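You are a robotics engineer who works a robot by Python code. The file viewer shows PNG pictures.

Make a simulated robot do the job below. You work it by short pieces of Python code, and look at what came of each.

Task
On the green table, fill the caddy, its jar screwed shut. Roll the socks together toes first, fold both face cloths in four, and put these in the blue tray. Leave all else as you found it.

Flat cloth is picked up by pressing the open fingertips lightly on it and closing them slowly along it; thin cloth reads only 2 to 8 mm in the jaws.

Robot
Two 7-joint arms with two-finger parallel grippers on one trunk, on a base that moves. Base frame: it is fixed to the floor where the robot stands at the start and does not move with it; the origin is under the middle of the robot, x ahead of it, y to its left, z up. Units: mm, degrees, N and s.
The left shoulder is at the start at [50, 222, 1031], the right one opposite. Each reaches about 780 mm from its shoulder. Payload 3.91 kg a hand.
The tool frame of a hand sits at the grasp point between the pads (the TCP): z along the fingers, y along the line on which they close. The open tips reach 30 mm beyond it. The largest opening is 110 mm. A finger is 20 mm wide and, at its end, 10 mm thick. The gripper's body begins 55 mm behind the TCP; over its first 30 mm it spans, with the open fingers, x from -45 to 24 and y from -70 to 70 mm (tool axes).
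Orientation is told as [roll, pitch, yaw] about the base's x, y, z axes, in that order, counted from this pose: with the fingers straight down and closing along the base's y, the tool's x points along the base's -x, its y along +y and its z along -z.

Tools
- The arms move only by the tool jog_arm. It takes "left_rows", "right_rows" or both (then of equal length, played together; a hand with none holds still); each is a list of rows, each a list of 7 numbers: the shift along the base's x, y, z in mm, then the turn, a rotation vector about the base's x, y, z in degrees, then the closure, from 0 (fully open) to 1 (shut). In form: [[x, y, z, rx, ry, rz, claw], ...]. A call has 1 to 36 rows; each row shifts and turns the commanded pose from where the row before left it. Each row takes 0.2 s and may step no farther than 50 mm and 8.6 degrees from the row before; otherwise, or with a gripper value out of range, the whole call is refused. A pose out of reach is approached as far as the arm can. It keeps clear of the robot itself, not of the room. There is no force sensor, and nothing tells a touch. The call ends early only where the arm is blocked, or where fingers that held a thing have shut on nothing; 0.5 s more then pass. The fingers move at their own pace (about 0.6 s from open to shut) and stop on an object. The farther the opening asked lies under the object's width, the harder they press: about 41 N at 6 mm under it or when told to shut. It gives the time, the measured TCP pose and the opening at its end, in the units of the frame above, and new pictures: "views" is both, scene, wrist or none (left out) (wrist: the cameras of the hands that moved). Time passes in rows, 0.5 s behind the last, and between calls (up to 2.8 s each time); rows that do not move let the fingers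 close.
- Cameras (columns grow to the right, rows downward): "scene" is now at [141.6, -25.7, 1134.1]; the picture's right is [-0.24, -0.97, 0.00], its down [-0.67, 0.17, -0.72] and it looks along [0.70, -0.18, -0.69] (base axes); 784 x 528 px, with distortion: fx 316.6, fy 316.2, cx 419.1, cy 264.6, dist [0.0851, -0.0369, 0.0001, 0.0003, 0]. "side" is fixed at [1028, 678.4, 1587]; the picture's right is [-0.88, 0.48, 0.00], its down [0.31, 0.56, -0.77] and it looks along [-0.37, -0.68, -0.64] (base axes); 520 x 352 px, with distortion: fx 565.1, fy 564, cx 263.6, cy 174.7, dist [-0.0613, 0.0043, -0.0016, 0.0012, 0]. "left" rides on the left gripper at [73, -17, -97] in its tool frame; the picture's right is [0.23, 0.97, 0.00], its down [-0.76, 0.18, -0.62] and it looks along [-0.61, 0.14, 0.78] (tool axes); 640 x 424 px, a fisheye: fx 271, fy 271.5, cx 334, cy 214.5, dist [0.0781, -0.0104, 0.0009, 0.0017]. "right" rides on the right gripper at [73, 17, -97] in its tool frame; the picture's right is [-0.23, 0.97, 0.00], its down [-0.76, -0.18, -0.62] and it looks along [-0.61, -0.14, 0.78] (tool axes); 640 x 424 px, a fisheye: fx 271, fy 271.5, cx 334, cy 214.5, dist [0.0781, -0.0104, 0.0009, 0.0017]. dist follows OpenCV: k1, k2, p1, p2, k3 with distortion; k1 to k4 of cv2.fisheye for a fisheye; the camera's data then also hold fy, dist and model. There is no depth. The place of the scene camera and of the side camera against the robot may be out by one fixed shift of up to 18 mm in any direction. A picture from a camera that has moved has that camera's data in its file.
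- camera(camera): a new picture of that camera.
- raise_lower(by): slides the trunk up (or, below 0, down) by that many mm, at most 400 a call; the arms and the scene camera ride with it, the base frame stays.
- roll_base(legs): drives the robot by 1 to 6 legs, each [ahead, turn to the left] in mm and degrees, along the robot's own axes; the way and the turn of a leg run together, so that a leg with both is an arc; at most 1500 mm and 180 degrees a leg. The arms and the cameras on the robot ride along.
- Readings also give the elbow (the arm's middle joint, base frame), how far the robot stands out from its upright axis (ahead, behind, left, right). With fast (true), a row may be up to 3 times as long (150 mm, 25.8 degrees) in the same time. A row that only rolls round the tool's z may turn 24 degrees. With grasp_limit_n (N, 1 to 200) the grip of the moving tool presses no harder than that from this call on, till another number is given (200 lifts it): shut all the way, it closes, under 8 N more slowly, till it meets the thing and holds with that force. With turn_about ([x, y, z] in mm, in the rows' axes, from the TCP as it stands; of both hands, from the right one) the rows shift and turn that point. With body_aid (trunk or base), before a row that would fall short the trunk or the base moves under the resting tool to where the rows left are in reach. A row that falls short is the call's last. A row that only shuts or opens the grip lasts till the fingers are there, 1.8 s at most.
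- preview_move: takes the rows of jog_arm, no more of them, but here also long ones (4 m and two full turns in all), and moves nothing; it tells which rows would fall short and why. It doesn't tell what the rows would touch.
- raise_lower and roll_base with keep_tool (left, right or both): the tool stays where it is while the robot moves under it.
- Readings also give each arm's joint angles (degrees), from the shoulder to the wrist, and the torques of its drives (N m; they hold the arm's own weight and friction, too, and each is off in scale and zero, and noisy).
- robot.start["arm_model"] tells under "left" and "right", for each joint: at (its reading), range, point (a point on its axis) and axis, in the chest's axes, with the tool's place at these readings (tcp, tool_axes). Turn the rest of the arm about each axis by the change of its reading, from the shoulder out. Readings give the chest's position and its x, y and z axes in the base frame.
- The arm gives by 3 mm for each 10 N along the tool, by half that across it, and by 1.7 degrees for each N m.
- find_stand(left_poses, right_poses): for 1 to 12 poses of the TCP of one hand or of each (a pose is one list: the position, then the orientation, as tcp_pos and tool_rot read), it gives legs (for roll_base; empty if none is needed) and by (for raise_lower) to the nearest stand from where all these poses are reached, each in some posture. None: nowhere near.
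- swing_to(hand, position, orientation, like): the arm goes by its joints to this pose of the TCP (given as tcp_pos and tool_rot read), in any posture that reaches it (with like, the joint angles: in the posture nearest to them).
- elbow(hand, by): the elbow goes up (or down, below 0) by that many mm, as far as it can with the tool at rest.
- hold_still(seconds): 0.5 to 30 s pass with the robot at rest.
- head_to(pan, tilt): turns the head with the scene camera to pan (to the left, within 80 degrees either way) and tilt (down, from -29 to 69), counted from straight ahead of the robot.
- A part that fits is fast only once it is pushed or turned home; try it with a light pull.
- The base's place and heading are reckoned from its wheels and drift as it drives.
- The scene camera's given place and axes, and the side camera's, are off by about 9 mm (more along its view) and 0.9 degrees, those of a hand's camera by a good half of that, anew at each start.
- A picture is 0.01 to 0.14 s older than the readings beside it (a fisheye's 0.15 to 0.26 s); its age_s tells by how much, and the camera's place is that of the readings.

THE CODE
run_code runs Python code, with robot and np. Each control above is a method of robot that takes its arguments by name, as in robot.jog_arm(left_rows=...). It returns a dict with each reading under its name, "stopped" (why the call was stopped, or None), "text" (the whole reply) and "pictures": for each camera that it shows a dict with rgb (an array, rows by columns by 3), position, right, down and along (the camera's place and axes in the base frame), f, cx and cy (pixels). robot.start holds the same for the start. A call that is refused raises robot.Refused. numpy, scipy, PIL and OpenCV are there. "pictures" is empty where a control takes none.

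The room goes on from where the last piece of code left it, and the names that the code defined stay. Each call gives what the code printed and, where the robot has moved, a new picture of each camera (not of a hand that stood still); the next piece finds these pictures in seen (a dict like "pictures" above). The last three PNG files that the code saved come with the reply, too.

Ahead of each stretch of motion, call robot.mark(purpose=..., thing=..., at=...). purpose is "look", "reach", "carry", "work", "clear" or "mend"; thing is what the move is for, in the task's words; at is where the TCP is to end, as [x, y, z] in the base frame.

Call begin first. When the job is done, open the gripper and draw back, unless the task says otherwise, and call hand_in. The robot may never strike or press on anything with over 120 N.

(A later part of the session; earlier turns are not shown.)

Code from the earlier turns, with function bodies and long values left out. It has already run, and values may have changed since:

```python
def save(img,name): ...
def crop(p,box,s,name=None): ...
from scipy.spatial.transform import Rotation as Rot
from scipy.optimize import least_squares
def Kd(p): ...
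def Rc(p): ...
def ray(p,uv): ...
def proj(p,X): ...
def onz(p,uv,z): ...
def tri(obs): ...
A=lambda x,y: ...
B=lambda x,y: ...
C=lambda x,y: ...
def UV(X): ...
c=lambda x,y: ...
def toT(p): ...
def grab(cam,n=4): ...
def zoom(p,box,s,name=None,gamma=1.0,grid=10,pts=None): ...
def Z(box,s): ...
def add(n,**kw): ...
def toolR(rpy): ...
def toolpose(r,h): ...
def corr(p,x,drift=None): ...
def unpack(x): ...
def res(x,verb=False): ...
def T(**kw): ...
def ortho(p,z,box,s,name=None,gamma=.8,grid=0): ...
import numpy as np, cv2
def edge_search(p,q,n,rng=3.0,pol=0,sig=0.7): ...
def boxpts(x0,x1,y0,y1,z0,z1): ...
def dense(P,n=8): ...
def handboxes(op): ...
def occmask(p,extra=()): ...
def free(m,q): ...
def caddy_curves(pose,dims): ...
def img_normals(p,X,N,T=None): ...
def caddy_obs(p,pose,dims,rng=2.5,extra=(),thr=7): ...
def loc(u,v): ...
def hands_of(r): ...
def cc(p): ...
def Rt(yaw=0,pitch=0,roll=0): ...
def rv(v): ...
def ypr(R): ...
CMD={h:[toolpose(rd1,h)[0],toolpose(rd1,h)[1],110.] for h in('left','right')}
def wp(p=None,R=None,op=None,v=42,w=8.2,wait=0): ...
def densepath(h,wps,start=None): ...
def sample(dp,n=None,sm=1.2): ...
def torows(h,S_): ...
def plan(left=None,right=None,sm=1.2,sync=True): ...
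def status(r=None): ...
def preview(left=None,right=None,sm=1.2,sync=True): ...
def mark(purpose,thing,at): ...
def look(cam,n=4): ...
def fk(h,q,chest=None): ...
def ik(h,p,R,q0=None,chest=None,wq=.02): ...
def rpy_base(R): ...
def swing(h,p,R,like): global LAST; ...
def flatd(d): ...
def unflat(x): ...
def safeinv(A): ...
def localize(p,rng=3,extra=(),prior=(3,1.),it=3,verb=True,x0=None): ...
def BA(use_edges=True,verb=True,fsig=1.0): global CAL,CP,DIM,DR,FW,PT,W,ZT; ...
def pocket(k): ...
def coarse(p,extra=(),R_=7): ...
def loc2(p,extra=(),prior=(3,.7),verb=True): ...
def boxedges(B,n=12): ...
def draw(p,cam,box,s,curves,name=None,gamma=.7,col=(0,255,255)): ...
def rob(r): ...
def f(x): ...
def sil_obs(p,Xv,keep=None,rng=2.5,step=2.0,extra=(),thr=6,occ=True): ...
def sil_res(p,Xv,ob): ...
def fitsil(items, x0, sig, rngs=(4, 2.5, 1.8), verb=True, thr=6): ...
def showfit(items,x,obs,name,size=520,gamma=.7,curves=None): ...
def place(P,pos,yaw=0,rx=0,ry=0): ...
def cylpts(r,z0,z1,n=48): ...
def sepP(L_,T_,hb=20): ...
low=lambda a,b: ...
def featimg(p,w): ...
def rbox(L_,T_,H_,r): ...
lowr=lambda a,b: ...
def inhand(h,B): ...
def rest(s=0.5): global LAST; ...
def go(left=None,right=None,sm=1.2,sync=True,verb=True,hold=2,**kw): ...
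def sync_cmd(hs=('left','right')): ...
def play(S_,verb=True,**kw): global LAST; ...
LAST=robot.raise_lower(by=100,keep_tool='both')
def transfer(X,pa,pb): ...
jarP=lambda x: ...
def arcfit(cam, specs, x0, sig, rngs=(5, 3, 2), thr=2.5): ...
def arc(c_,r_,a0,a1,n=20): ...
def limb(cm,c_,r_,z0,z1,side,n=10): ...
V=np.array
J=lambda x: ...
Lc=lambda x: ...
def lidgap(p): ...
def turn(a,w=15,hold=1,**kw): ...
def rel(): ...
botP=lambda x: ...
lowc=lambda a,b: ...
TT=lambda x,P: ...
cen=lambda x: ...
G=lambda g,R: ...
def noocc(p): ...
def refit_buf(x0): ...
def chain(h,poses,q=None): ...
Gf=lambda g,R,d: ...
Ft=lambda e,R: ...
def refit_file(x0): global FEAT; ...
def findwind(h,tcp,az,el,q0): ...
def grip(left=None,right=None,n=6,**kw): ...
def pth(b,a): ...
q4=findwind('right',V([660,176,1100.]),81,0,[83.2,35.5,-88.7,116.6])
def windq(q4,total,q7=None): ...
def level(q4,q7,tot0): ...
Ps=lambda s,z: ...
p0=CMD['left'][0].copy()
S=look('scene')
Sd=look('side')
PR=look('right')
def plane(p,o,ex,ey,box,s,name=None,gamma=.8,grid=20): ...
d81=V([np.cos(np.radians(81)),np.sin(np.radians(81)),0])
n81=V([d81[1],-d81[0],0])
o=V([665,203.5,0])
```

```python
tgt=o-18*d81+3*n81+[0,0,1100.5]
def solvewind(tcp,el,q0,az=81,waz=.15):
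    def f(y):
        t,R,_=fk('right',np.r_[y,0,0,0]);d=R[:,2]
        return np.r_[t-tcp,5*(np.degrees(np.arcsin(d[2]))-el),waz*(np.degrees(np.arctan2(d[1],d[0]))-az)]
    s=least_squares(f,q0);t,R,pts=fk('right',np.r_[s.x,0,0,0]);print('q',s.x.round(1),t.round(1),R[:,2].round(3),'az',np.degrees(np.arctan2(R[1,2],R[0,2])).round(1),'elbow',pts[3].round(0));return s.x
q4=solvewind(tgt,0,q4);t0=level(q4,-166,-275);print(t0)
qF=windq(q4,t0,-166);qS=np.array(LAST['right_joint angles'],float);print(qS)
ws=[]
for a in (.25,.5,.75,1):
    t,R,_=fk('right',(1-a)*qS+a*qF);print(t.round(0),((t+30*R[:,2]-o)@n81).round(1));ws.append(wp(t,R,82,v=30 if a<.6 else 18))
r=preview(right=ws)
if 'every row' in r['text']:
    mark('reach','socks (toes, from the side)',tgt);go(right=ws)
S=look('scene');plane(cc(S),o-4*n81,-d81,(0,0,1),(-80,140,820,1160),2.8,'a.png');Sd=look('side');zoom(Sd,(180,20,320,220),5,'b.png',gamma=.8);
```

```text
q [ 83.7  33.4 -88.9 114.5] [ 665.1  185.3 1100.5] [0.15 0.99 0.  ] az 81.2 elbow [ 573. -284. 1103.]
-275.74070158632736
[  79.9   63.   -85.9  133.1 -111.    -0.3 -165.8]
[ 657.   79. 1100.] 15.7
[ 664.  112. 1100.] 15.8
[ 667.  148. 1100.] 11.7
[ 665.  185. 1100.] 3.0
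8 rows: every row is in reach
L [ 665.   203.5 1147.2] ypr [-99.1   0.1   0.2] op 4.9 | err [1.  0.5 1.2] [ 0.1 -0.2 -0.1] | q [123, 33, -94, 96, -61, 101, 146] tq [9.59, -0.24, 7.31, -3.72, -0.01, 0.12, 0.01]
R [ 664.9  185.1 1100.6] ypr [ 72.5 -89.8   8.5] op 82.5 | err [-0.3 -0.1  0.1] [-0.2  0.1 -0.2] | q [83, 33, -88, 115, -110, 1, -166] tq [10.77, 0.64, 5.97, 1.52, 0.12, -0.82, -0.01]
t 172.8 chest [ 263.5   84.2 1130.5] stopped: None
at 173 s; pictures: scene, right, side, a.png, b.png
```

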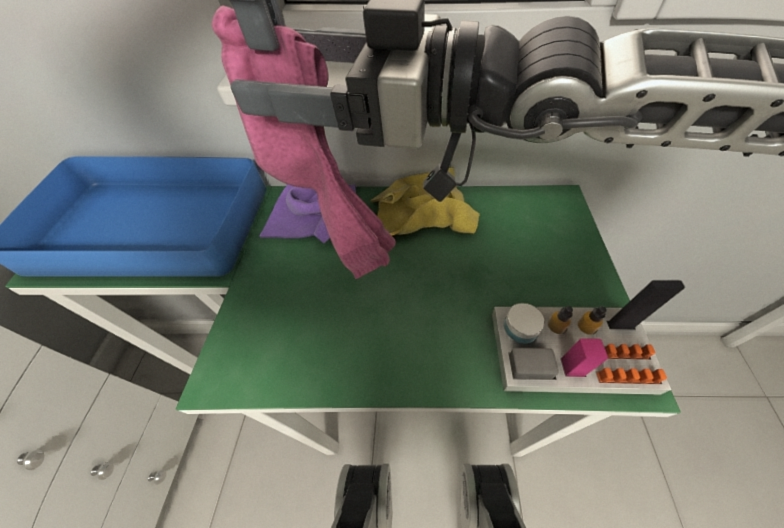

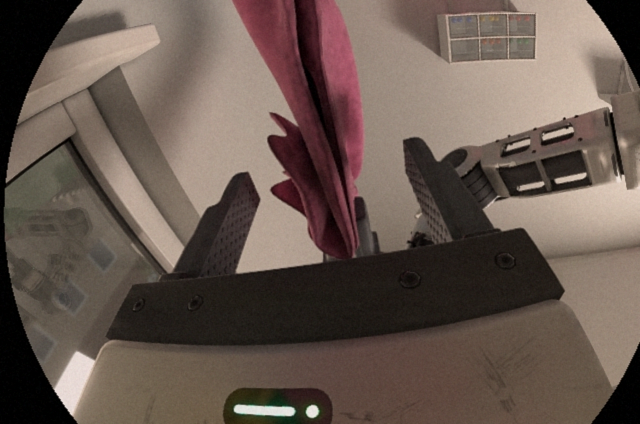

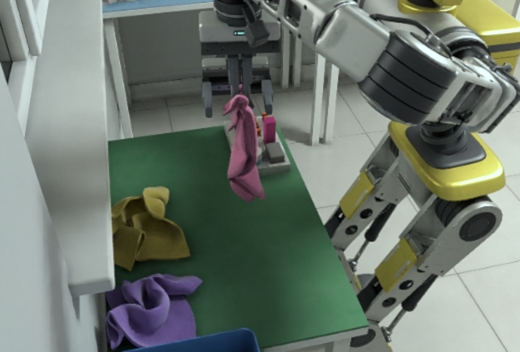

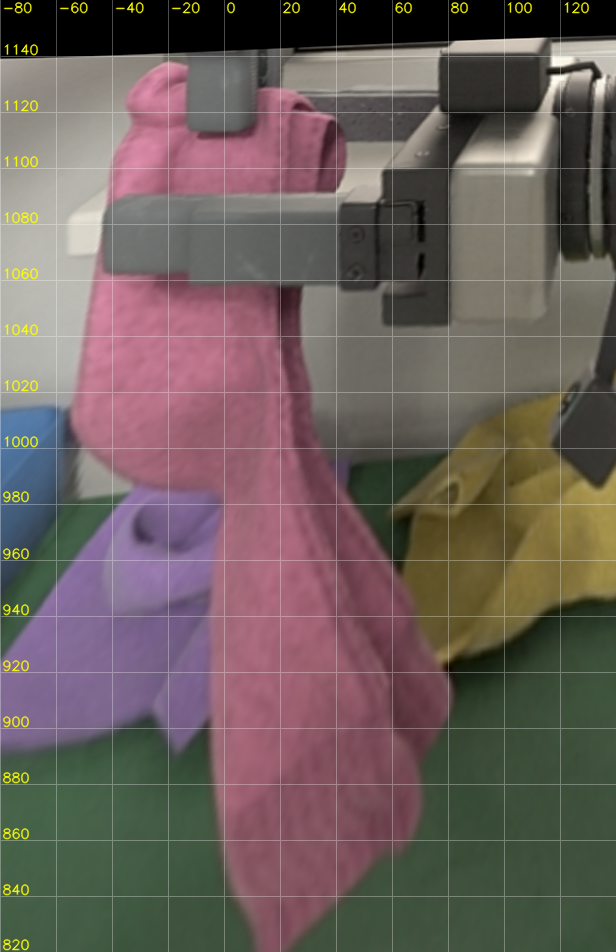

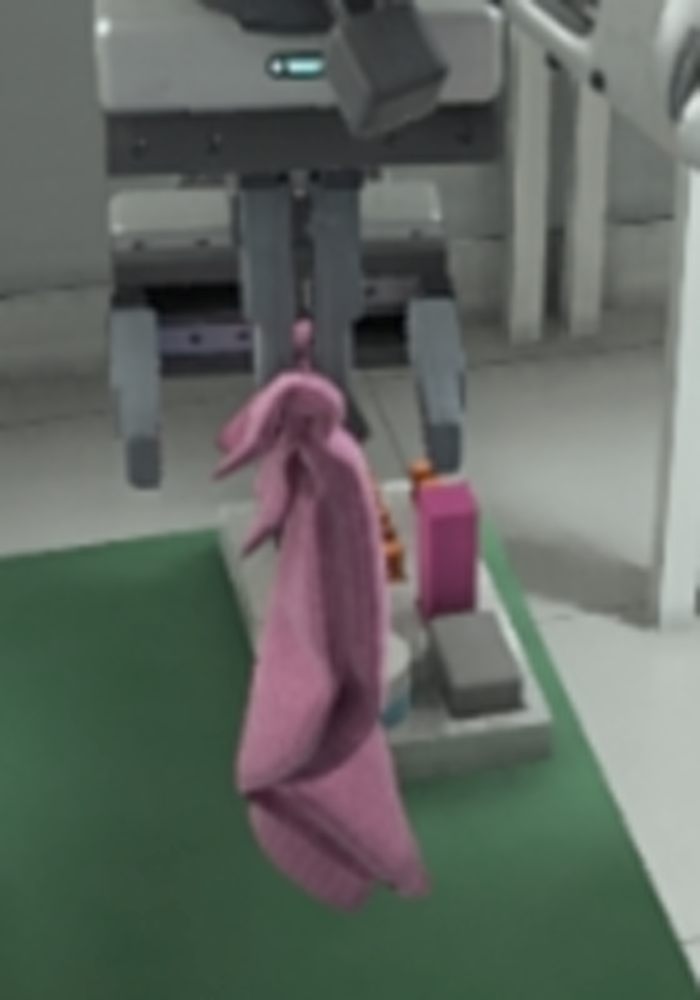

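```python
mark('work','socks (take the toes in the right hand)',tgt)
go(right=[wp(op=0)],sm=.01,hold=0,grasp_limit_n=20)
PR=look('right');save(cv2.resize(np.ascontiguousarray(PR['rgb'][::-1,::-1]),None,fx=1.6,fy=1.6),'b.png')
if LAST['right_gripper opening'] if 'right_gripper opening' in LAST else True: pass
print([k for k in LAST if 'open' in k.lower()])
```

```text
L [ 666.2  203.3 1147.9] ypr [-99.    0.1   0.6] op 5.3 | err [2.2 0.3 1.9] [ 0.  -0.6 -0. ] | q [123, 33, -94, 96, -61, 101, 146] tq [9.68, -1.01, 7.23, -2.46, 0.73, 0.62, 0.03]
R [ 663.8  185.4 1100.2] ypr [-14.  -89.9  95.6] op 7.2 | err [-1.4  0.2 -0.3] [0.  0.1 0.4] | q [85, 33, -90, 114, -110, -1, -165] tq [11.37, 1.89, 6.43, -0.86, 0.12, -0.83, -0.02]
t 176.4 chest [ 263.5   84.2 1130.5] stopped: None
['left_opening', 'right_opening']
at 177 s; pictures: scene, right, side, b.png
```

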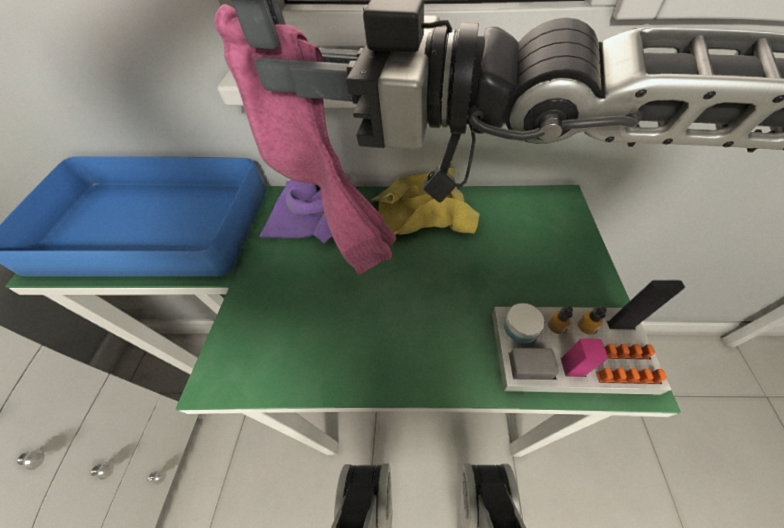

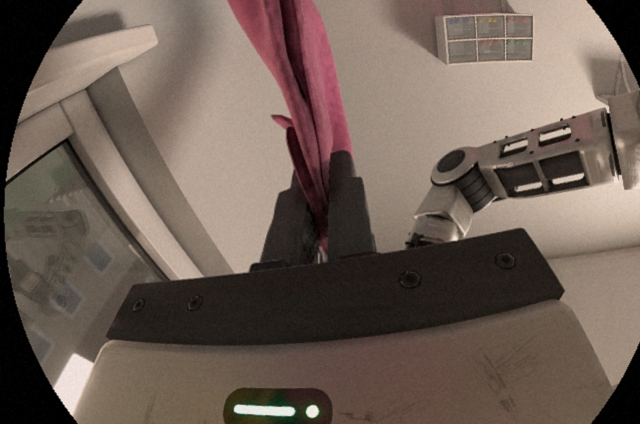

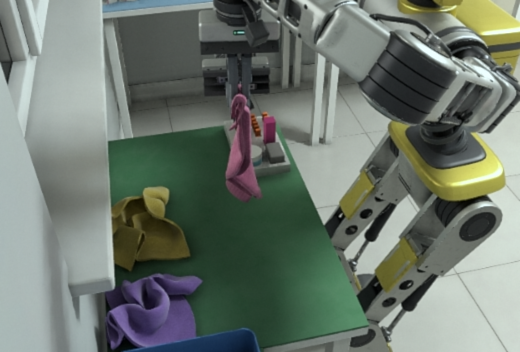

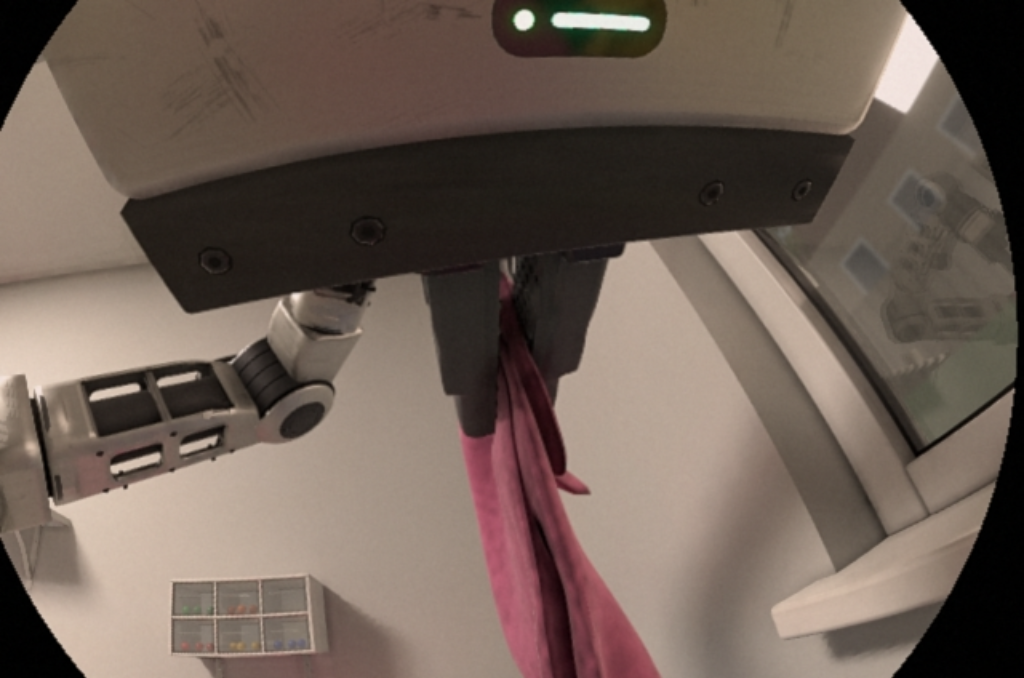

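```python
bL=CMD['left'][0].copy()
hov=o+45*d81+[0,0,1182]
mark('clear','socks (left hand lets go)',hov)
go(left=[wp(bL+[0,0,2],op=32,v=2),wp(bL+[0,2,30],op=50,v=20),wp(hov,op=76,v=25)],sm=.8,hold=0,verb=False)
def roll(a,w=15):
    R=CMD['right'][1];n=int(np.ceil(abs(a)/80));return [wp(R=rv(R[:,2]*a*(i+1)/n)@R,w=w) for i in range(n)]
r=preview(right=roll(580,20))
mark('work','socks (roll up toes first)',CMD['right'][0])
go(right=roll(240,14),sm=.8)
S=look('scene');plane(cc(S),o-15*n81,-d81,(0,0,1),(-80,140,900,1160),3.5,'a.png');Sd=look('side');zoom(Sd,(180,20,320,220),5,'b.png',gamma=.8);
```

```text
31 rows: every row is in reach
L [ 673.3  248.2 1183.6] ypr [-99.1   0.    0.2] op 76.4 | err [1.2 0.3 1.6] [-0.  -0.2 -0.1] | q [130, 37, -98, 91, -58, 105, 137] tq [9.22, -1.65, 6.97, -3.69, 0.0, 0.13, -0.04]
R [ 665.5  184.6 1100.2] ypr [171.4  30.2 -89.9] op 7.2 | err [ 0.2 -0.6 -0.3] [-0.1 -0.2  0.1] | q [56, 26, -58, 114, -97, 26, 45] tq [10.13, -0.46, 5.17, 2.96, 0.2, -1.01, -0.06]
t 182.2 chest [ 263.5   84.2 1131. ] stopped: None
at 183 s; pictures: scene, right, left, side, a.png, b.png
```

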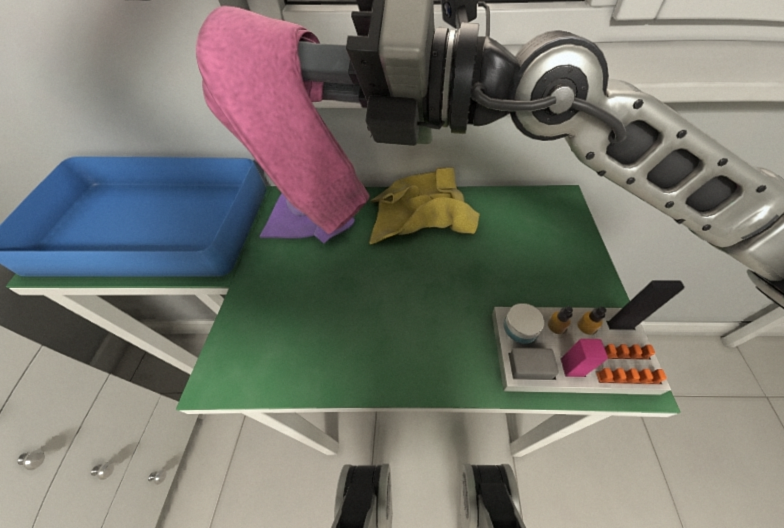

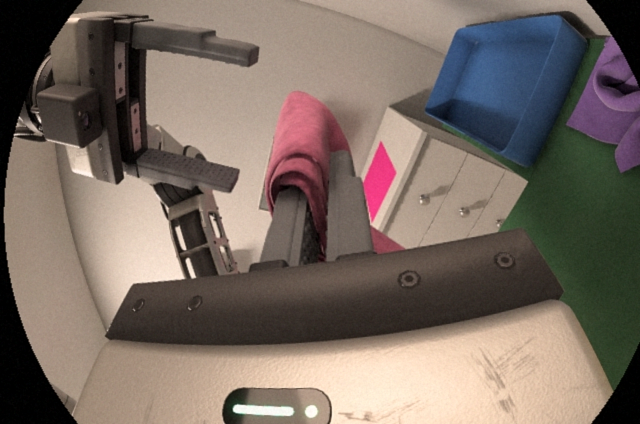

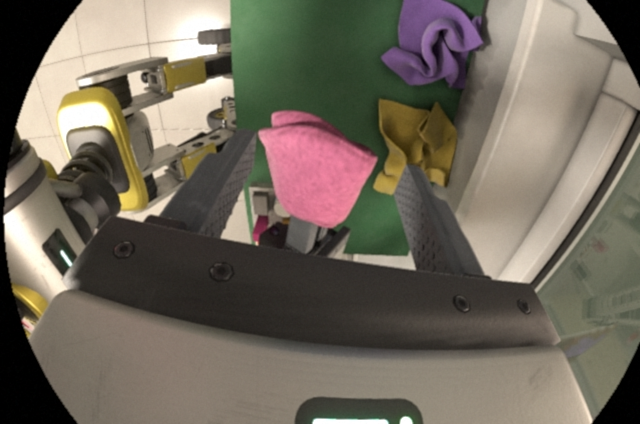

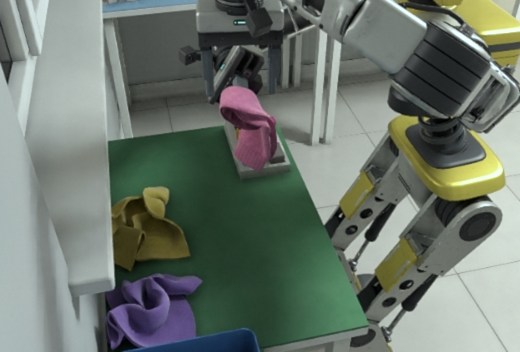

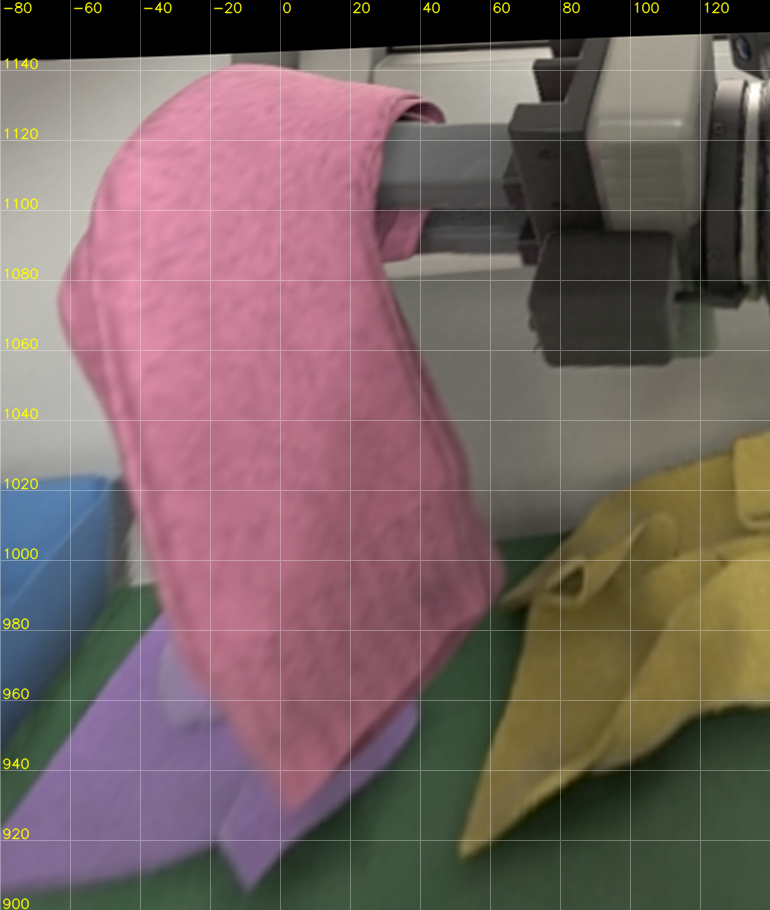

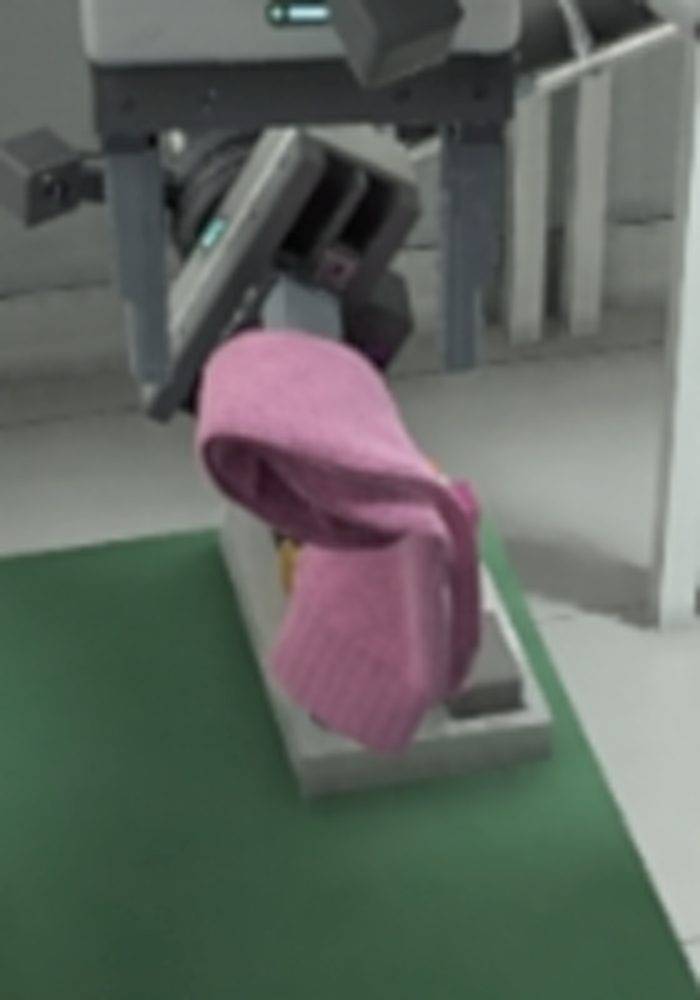

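```python
qC=np.array(LAST['right_joint angles'],float);tC,RC,_=fk('right',qC)
q4b=solvewind(V([665,185,1065.]),-14,q4)
def rollang(Ra,Rb):
    # twist of Rb relative to Ra about tool z
    q=Rot.from_matrix(Ra.T@Rb).as_quat();return np.degrees(2*np.arctan2(q[2],q[3]))
def showpath(qa,qb,n=8):
    Rp=fk('right',qa)[1];tot=0
    for a in np.linspace(0,1,n+1):
        t,R,pts=fk('right',(1-a)*qa+a*qb);tot+=(rollang(Rp,R)+180)%360-180;Rp=R
        print(t.round(0),R[:,2].round(2),round(tot),'elbow',pts[3].round(0))
qB=np.r_[q4b,-60,0,165]
showpath(qC,qB)
```

```text
q [ 101.6   30.4 -106.9  113.8] [ 665.  185. 1065.] [ 0.14  0.96 -0.24] az 81.5 elbow [ 577. -271. 1179.]
[ 666.  185. 1100.] [ 0.15  0.99 -0.  ] 0 elbow [ 548. -253.  986.]
[ 651.  197. 1101.] [ 0.09  1.   -0.02] 16 elbow [ 560. -254. 1008.]
[ 639.  205. 1099.] [ 0.05  1.   -0.04] 32 elbow [ 569. -256. 1032.]
[ 632.  211. 1094.] [ 0.02  1.   -0.07] 48 elbow [ 577. -258. 1056.]
[ 629.  212. 1088.] [ 0.01  0.99 -0.11] 64 elbow [ 581. -260. 1081.]
[ 631.  211. 1082.] [ 0.02  0.99 -0.14] 81 elbow [ 584. -263. 1106.]
[ 638.  206. 1075.] [ 0.05  0.98 -0.18] 98 elbow [ 584. -265. 1130.]
[ 650.  197. 1069.] [ 0.09  0.97 -0.21] 115 elbow [ 581. -268. 1155.]
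[ 665.  185. 1065.] [ 0.14  0.96 -0.24] 131 elbow [ 577. -271. 1179.]
at 183 s; pictures: none, as the robot has not moved
```

```python
qB=np.r_[q4b,-92,0,166]
showpath(qC,qB,4)
t,R,_=fk('right',qB)
mark('work','socks (roll up toes first)',t)
swing('right',t,R,qB)
def sockview():
    global S,Sd
    S=look('scene');plane(cc(S),o-15*n81,-d81,(0,0,1),(-90,130,900,1160),3.5,'a.png');Sd=look('side');zoom(Sd,(180,40,320,220),5,'b.png',gamma=.8);
sockview()
```

```text
[ 666.  185. 1100.] [ 0.15  0.99 -0.  ] 0 elbow [ 548. -253.  986.]
[ 648.  205. 1097.] [ 0.1   0.99 -0.05] 24 elbow [ 569. -256. 1032.]
[ 641.  211. 1086.] [ 0.08  0.99 -0.12] 49 elbow [ 581. -260. 1081.]
[ 647.  205. 1073.] [ 0.09  0.98 -0.19] 74 elbow [ 584. -265. 1130.]
[ 665.  185. 1065.] [ 0.14  0.96 -0.24] 100 elbow [ 577. -271. 1179.]
L [ 673.3  248.1 1183.7] ypr [-99.1   0.    0.2] op 76.4 | err [1.3 0.2 1.7] [-0.  -0.2 -0.1] | q [130, 37, -98, 91, -57, 105, 137] tq [9.72, -0.8, 6.93, -3.43, -0.02, 0.17, -0.06]
R [ 665.5  184.5 1065.3] ypr [139.3 -65.  -55. ] op 7.2 | err [ 0.4 -0.4  0.3] [-0.   0.   0.2] | q [100, 31, -104, 114, -79, 2, 152] tq [11.22, -0.03, 5.97, -0.06, 0.02, -1.04, 0.03]
t 185.7 chest [ 263.6   84.1 1130. ] stopped: None
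at 187 s; pictures: scene, right, side, a.png, b.png
```

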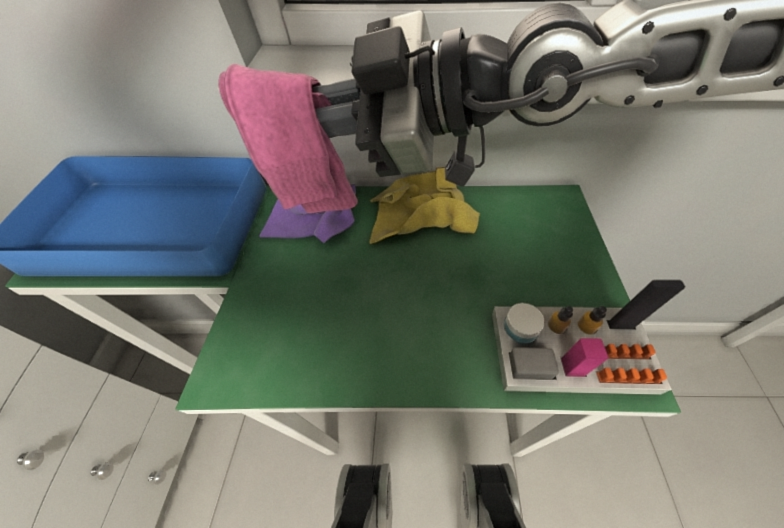

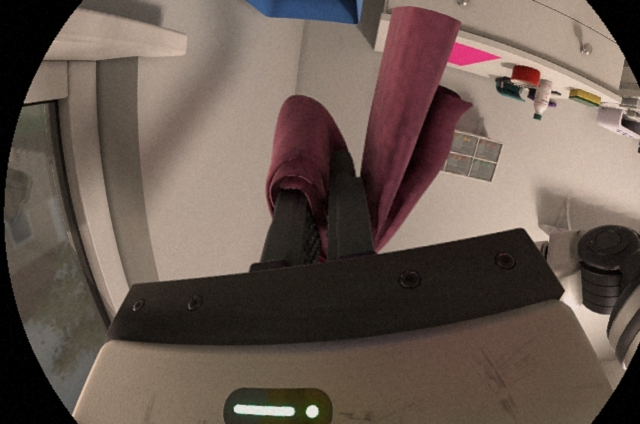

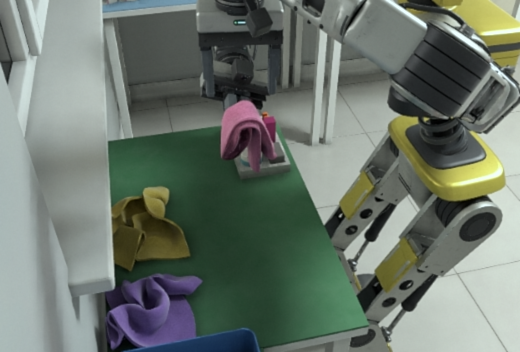

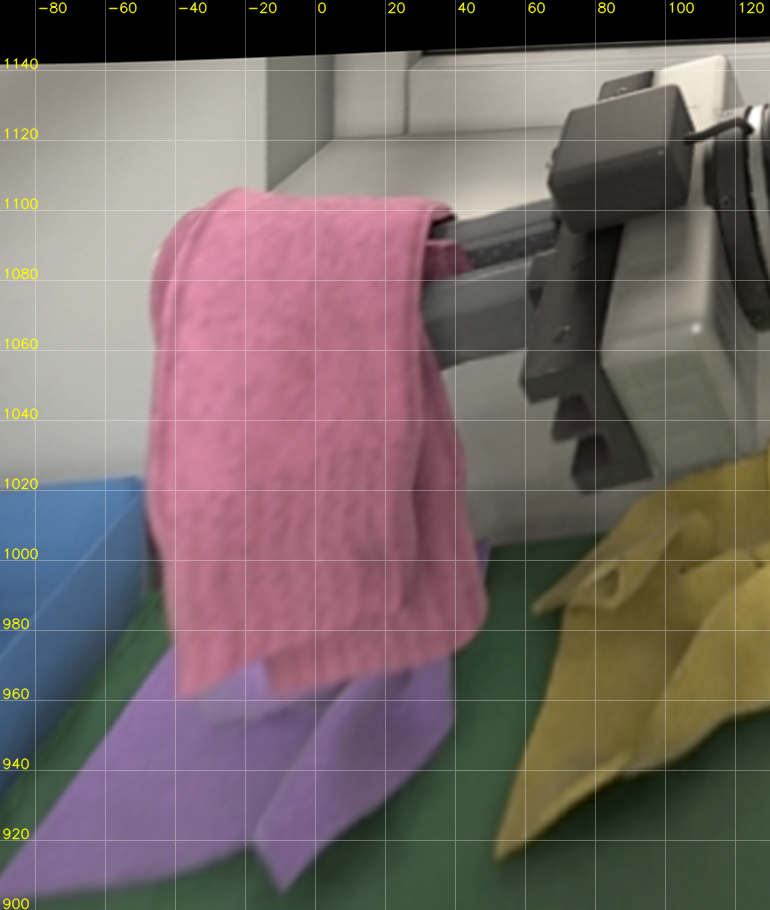

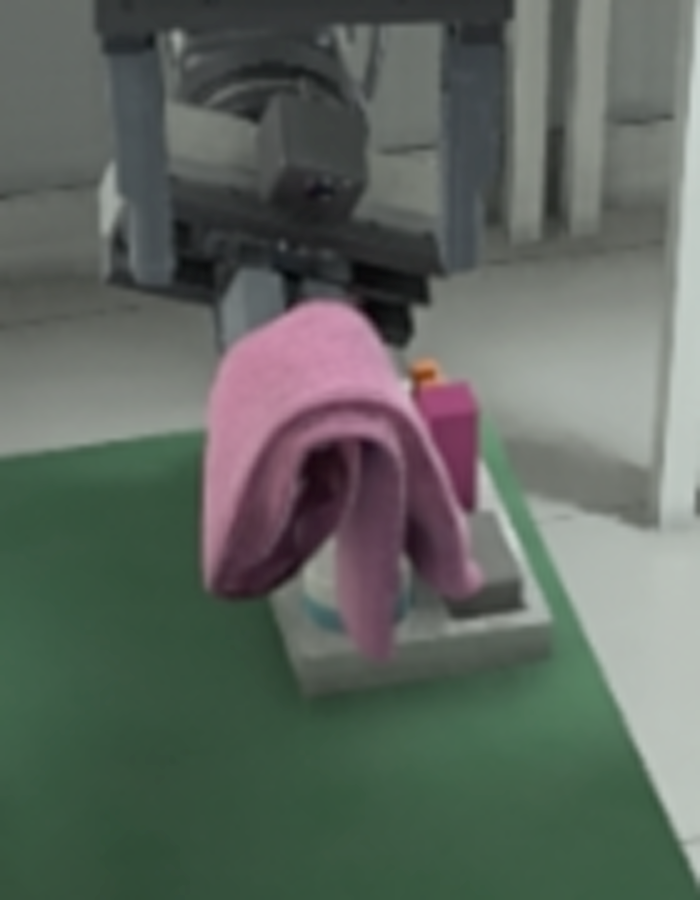

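```python
qC=np.array(LAST['right_joint angles'],float)
q4c=solvewind(V([665,185,1065.]),-10,q4b)
qB=np.r_[q4c,75,0,152]
showpath(qC,qB,3)
t,R,_=fk('right',qB)
swing('right',t,R,qB)
rest()
sockview();PL=look('left')
```

```text
q [  94.8   31.9 -101.7  113.9] [ 665.  185. 1065.] [ 0.14  0.97 -0.17] az 81.7 elbow [ 577. -278. 1148.]
[ 665.  185. 1065.] [ 0.14  0.96 -0.24] 0 elbow [ 577. -274. 1169.]
[ 662.  186. 1067.] [ 0.12  0.97 -0.21] 53 elbow [ 577. -275. 1162.]
[ 663.  186. 1068.] [ 0.13  0.97 -0.18] 105 elbow [ 577. -277. 1155.]
[ 665.  185. 1065.] [ 0.14  0.97 -0.17] 158 elbow [ 577. -278. 1148.]
L [ 673.   248.7 1183.7] ypr [-99.1   0.    0.2] op 76.4 | err [1.  0.7 1.7] [-0.  -0.2 -0.1] | q [130, 37, -98, 91, -58, 105, 137] tq [9.23, -1.6, 6.94, -3.76, 0.0, 0.13, -0.06]
R [ 664.8  184.9 1065.4] ypr [-19.   45.9  75.1] op 7.2 | err [-0.2 -0.2  0.1] [-0.3  0.   0.2] | q [96, 32, -103, 114, 77, 1, 150] tq [11.16, -0.18, 6.29, 0.37, 0.07, 1.1, 0.05]
t 194.6 chest [ 263.4   84.4 1130.2] stopped: None
at 196 s; pictures: scene, right, side, a.png, b.png
```

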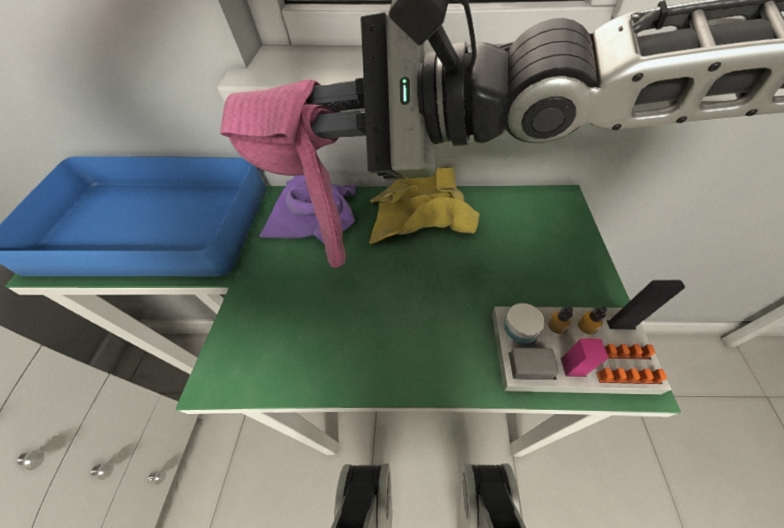

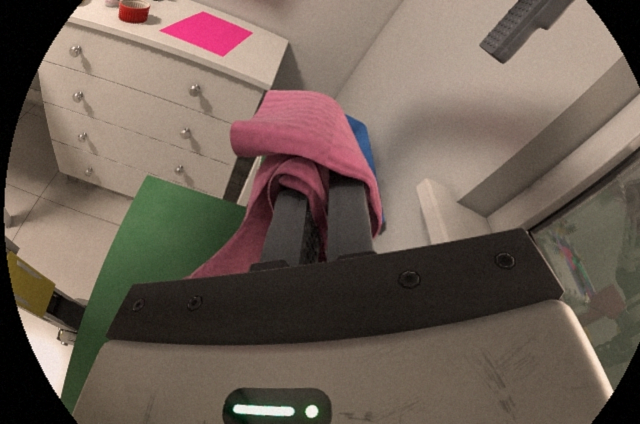

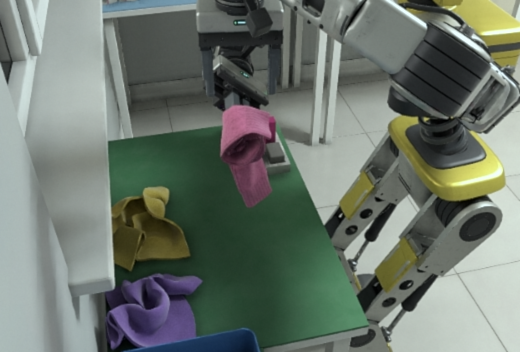

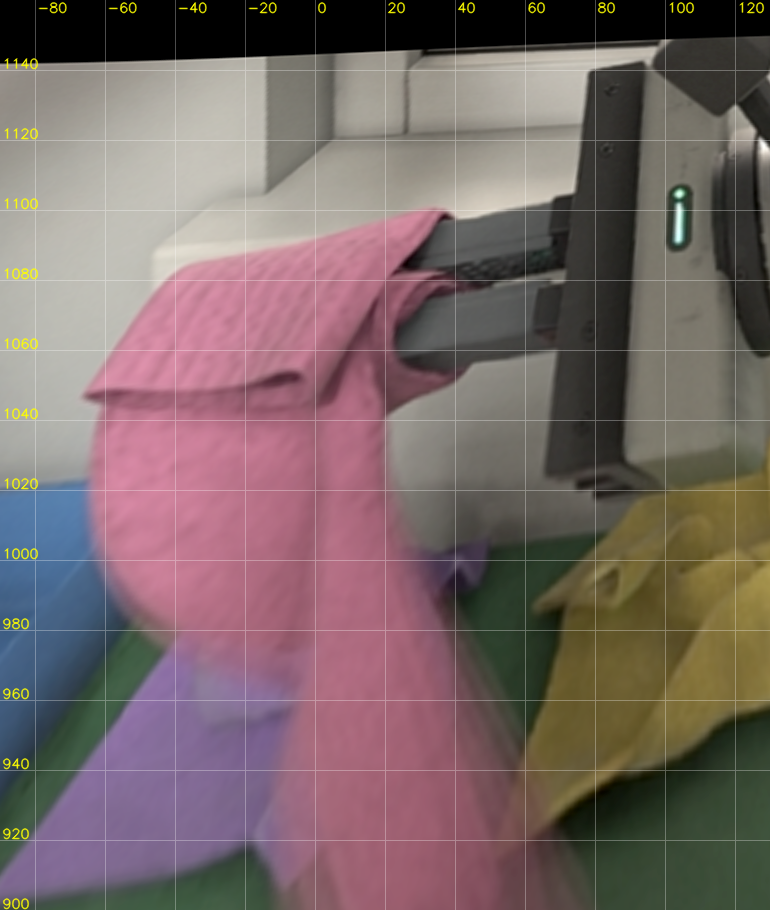

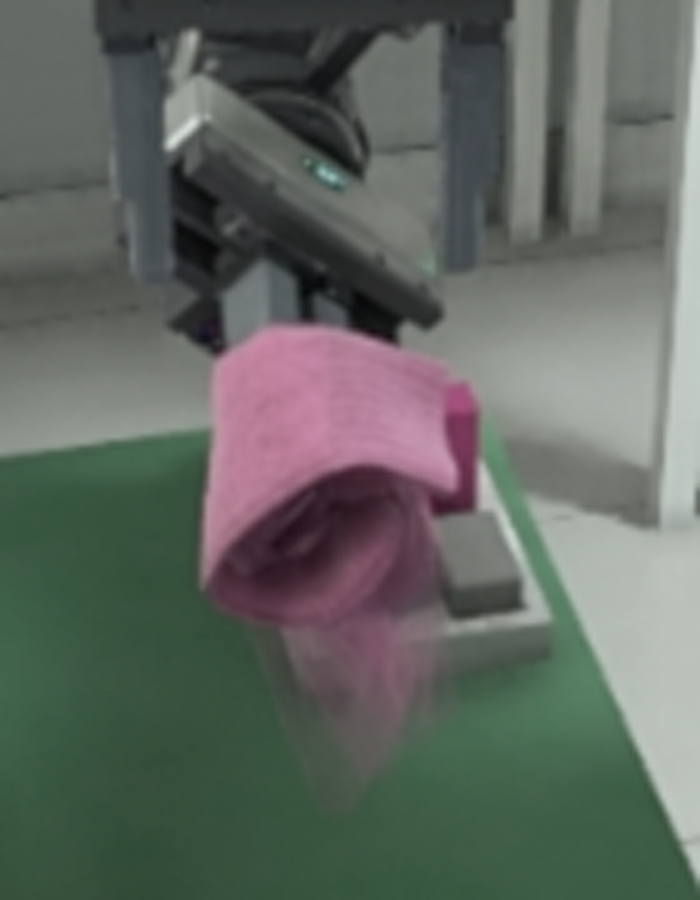

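```python
rest(2.0)
S=look('scene');Sd=look('side');PL=look('left');PR=look('right')
a=zoom(S,(200,60,400,300),4,gamma=.8);b=zoom(Sd,(200,80,310,230),6.4,gamma=.8)
save(np.hstack([a,b]),'a.png')
zoom(PL,(200,80,440,260),4.5,'b.png',gamma=.9);zoom(PR,(170,70,420,290),4.5,'c.png',gamma=.7);
```

```text
at 202 s; pictures: scene, side, a.png, b.png, c.png
```

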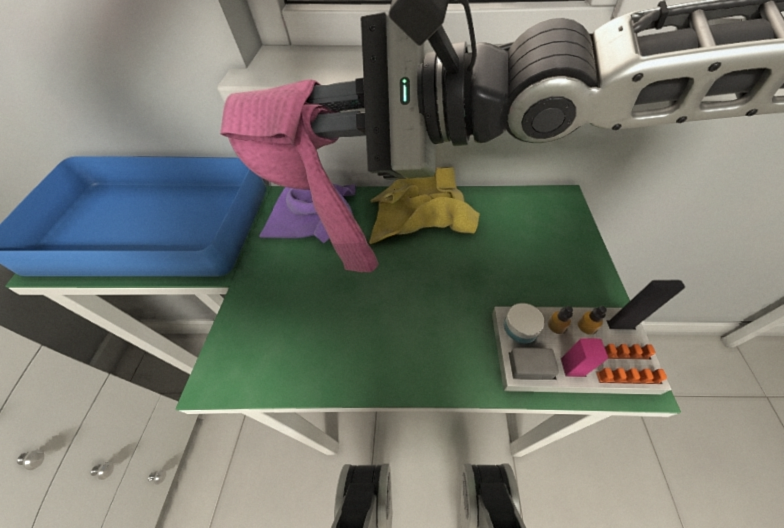

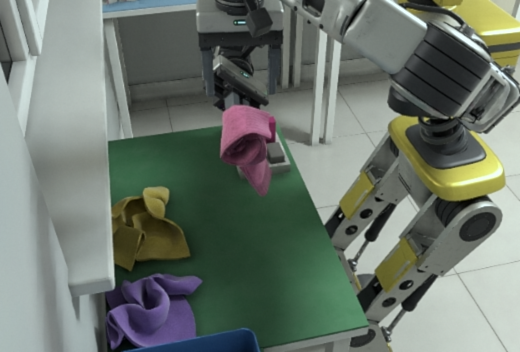

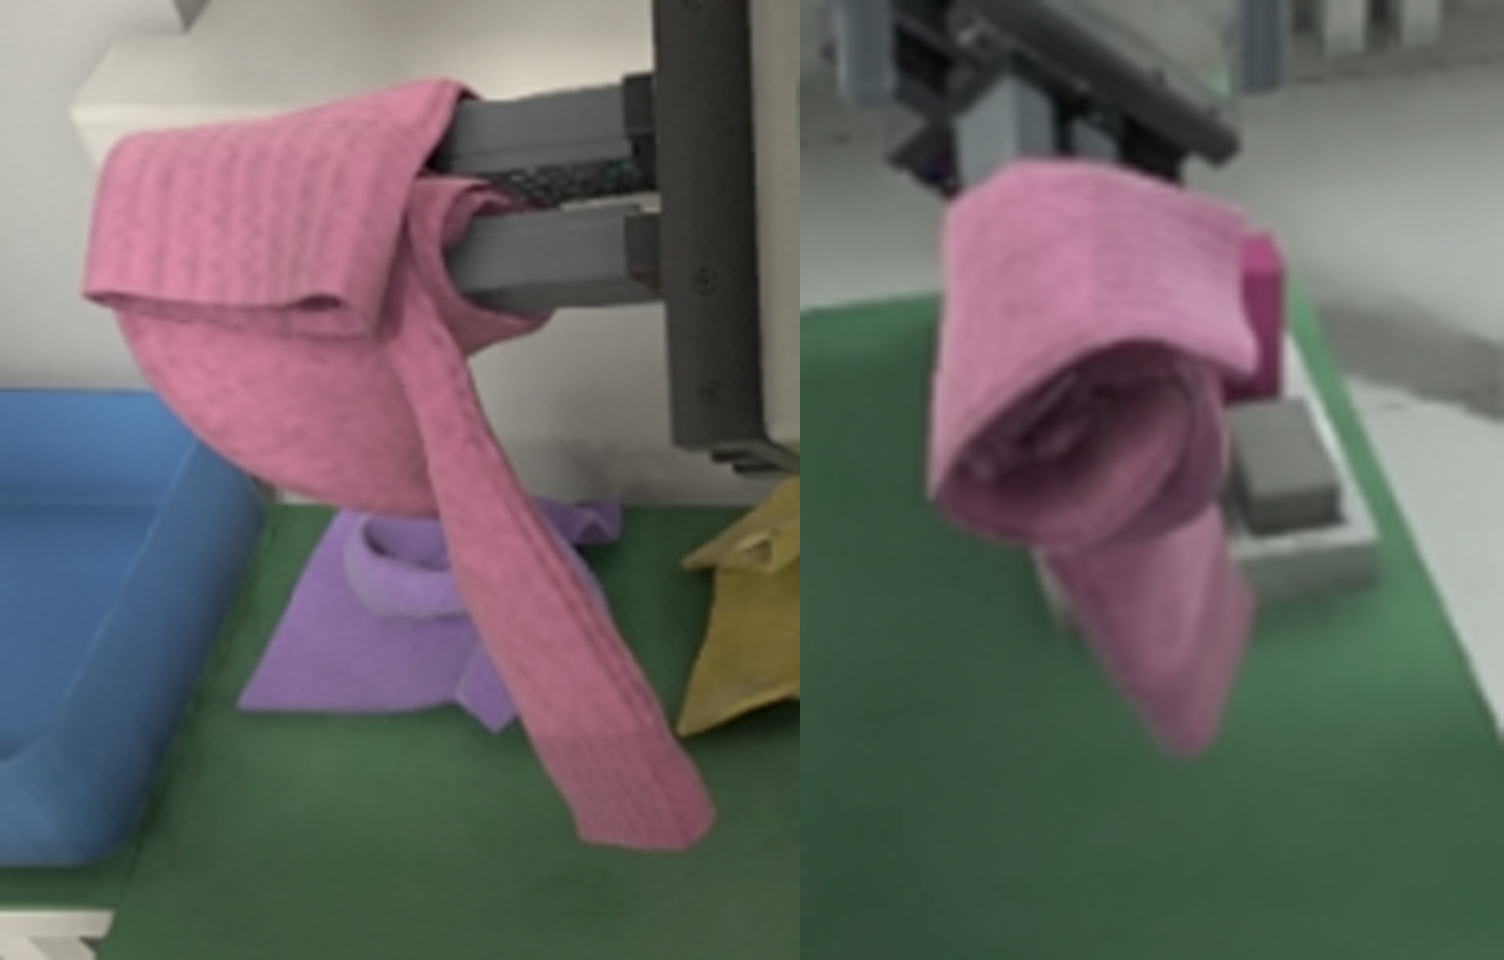

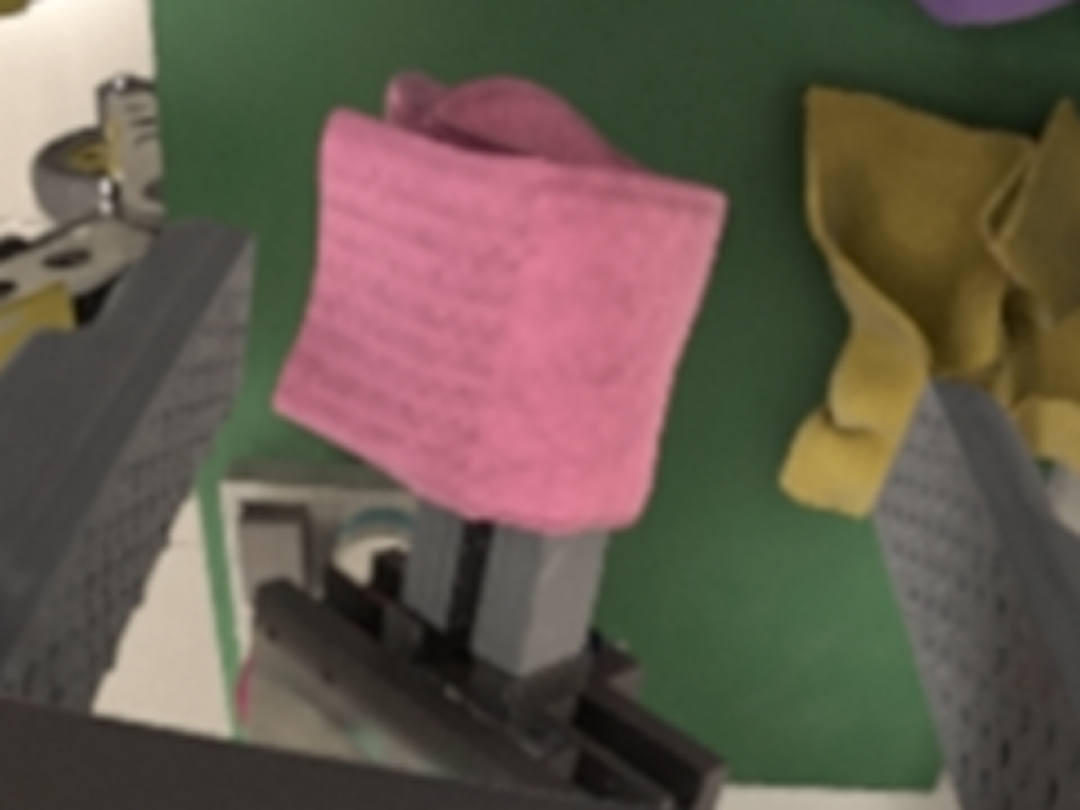

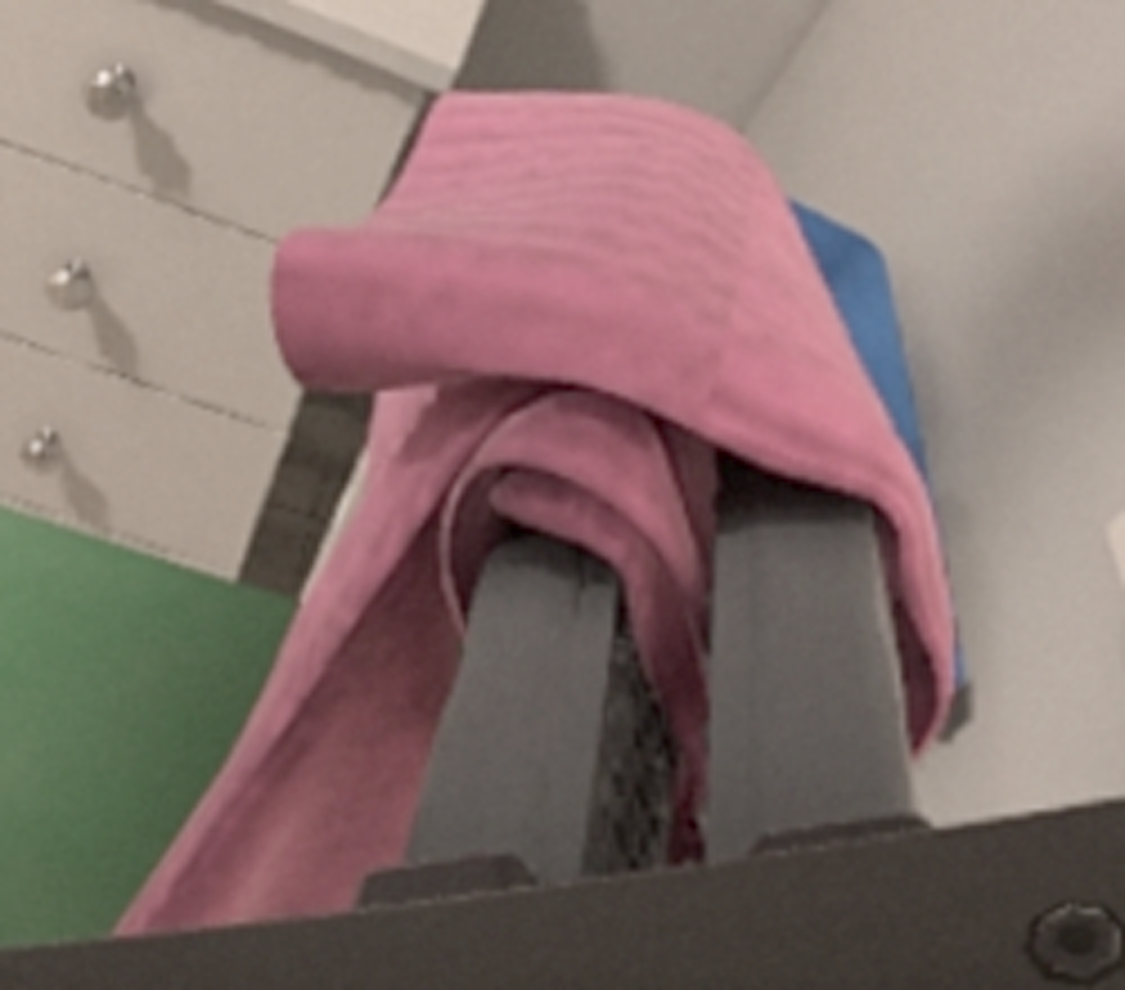

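```python
cS,cSd=cc(S),cc(Sd)
for a_,b_ in [((345.5,269.5),(261,198)),((372.5,272),(261,198)),((378.7,263.7),(271,173)),((372.5,272),(271,173)),((345.5,269.5),(240.6,169)),((378.7,263.7),(240.6,169))]:
    X,e=tri([(cS,a_),(cSd,b_)]);print(a_,b_,X.round(0),e,'x',(-(X-o)@d81).round(0),'n',((X-o)@n81).round(0))
def RL(phi,az=261,el=0):
    # left hand pointing along az, camera up at phi=0, rolled by phi about its own z
    z=V([np.cos(np.radians(az))*np.cos(np.radians(el)),np.sin(np.radians(az))*np.cos(np.radians(el)),np.sin(np.radians(el))])
    x=V([0,0,1.])-z*z[2];x/=np.linalg.norm(x);R=np.c_[x,np.cross(z,x),z];return rv(z*phi)@R
PP=lambda x,n,z: o-x*d81+n*n81+V([0,0,z])
qL=np.array(LAST['left_joint angles'],float)
for q7 in (-100,100):
    print('start q7',q7)
    chain('left',[(PP(-130,0,910),RL(0)),(PP(-20,0,905),RL(0)),(PP(-30,80,960),RL(45)),(PP(-30,100,1050),RL(100)),(PP(-30,40,1160),RL(170)),(PP(-30,-40,1120),RL(240)),(PP(-30,-50,1080),RL(280))],np.r_[80,60,-95,110,-20,70,q7])
```

```text
(345.5, 269.5) (261, 198) [627. 187. 885.] [[1.0, -1.4], [1.0, 0.6]] x 23.0 n -35.0
(372.5, 272) (261, 198) [627. 159. 867.] [[-2.6, 3.7], [-2.6, -1.7]] x 50.0 n -31.0
(378.7, 263.7) (271, 173) [605. 145. 914.] [[-3.5, 5.0], [-3.1, -2.2]] x 67.0 n -50.0
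(372.5, 272) (271, 173) [601. 149. 911.] [[-0.5, 0.8], [-0.5, -0.3]] x 64.0 n -55.0
(345.5, 269.5) (240.6, 169) [633. 166. 920.] [[13.7, -22.8], [15.1, 8.6]] x 42.0 n -25.0
(378.7, 263.7) (240.6, 169) [639. 135. 903.] [[7.7, -12.6], [8.2, 5.5]] x 72.0 n -15.0
start q7 -100
[685. 332. 910.] [  63.   59.  -92.   69.   -3.   88. -119.] 0.0 elbow [ 465.  551. 1050.] wrist [715. 520. 910.]
[668. 223. 905.] [  61.   55.  -92.   85.   -4.   68. -119.] 0.0 elbow [ 476.  539. 1039.] wrist [698. 411. 905.]
[749. 221. 960.] [  65.   45.  -82.   69.   -9.   75. -150.] 0.0 elbow [ 517.  504. 1039.] wrist [778. 408. 960.]
[ 768.  217. 1050.] [  48.   28.  -22.   70.  -53.   89. -170.] 0.1 elbow [524. 439. 966.] wrist [ 798.  405. 1050.]
[ 709.  227. 1160.] [  50.   -0.   21.  105.  -82.  113. -170.] 85.9 elbow [554. 314. 954.] wrist [ 681.  415. 1193.]
[ 630.  239. 1120.] [  55.    9.   22.  142.  -74.  113. -170.] 224.0 elbow [563. 363. 977.] wrist [ 482.  400. 1252.]
[ 620.  241. 1080.] [ 137.   66. -144.  113. -162.  -60. -170.] 121.4 elbow [ 414.  573. 1217.] wrist [ 649.  422. 1148.]
start q7 100
[685. 332. 910.] [  85.   56. -145.   88.   44.   76.  170.] 130.9 elbow [ 485.  548. 1099.] wrist [618. 483. 851.]
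[668. 223. 905.] [  90.   50. -145.  105.   57.   56.  170.] 96.1 elbow [ 514.  526. 1114.] wrist [602. 379. 882.]
[749. 221. 960.] [  97.   36. -145.   74.   42.   79.  170.] 28.9 elbow [ 560.  473. 1144.] wrist [758. 406. 945.]
[ 768.  217. 1050.] [ 105.   38. -136.   70.   32.   80.  141.] 0.0 elbow [ 551.  478. 1181.] wrist [ 798.  405. 1050.]
[ 709.  227. 1160.] [ 115.   55. -120.   91.   18.   69.   90.] 0.0 elbow [ 483.  542. 1200.] wrist [ 739.  415. 1160.]
[ 630.  239. 1120.] [ 106.   72. -111.  110.    7.   62.   22.] 0.0 elbow [ 420.  584. 1155.] wrist [ 660.  427. 1120.]
[ 620.  241. 1080.] [  97.   73. -108.  112.    4.   62.  -23.] 0.0 elbow [ 415.  587. 1136.] wrist [ 650.  429. 1080.]
at 202 s; pictures: none, as the robot has not moved
```

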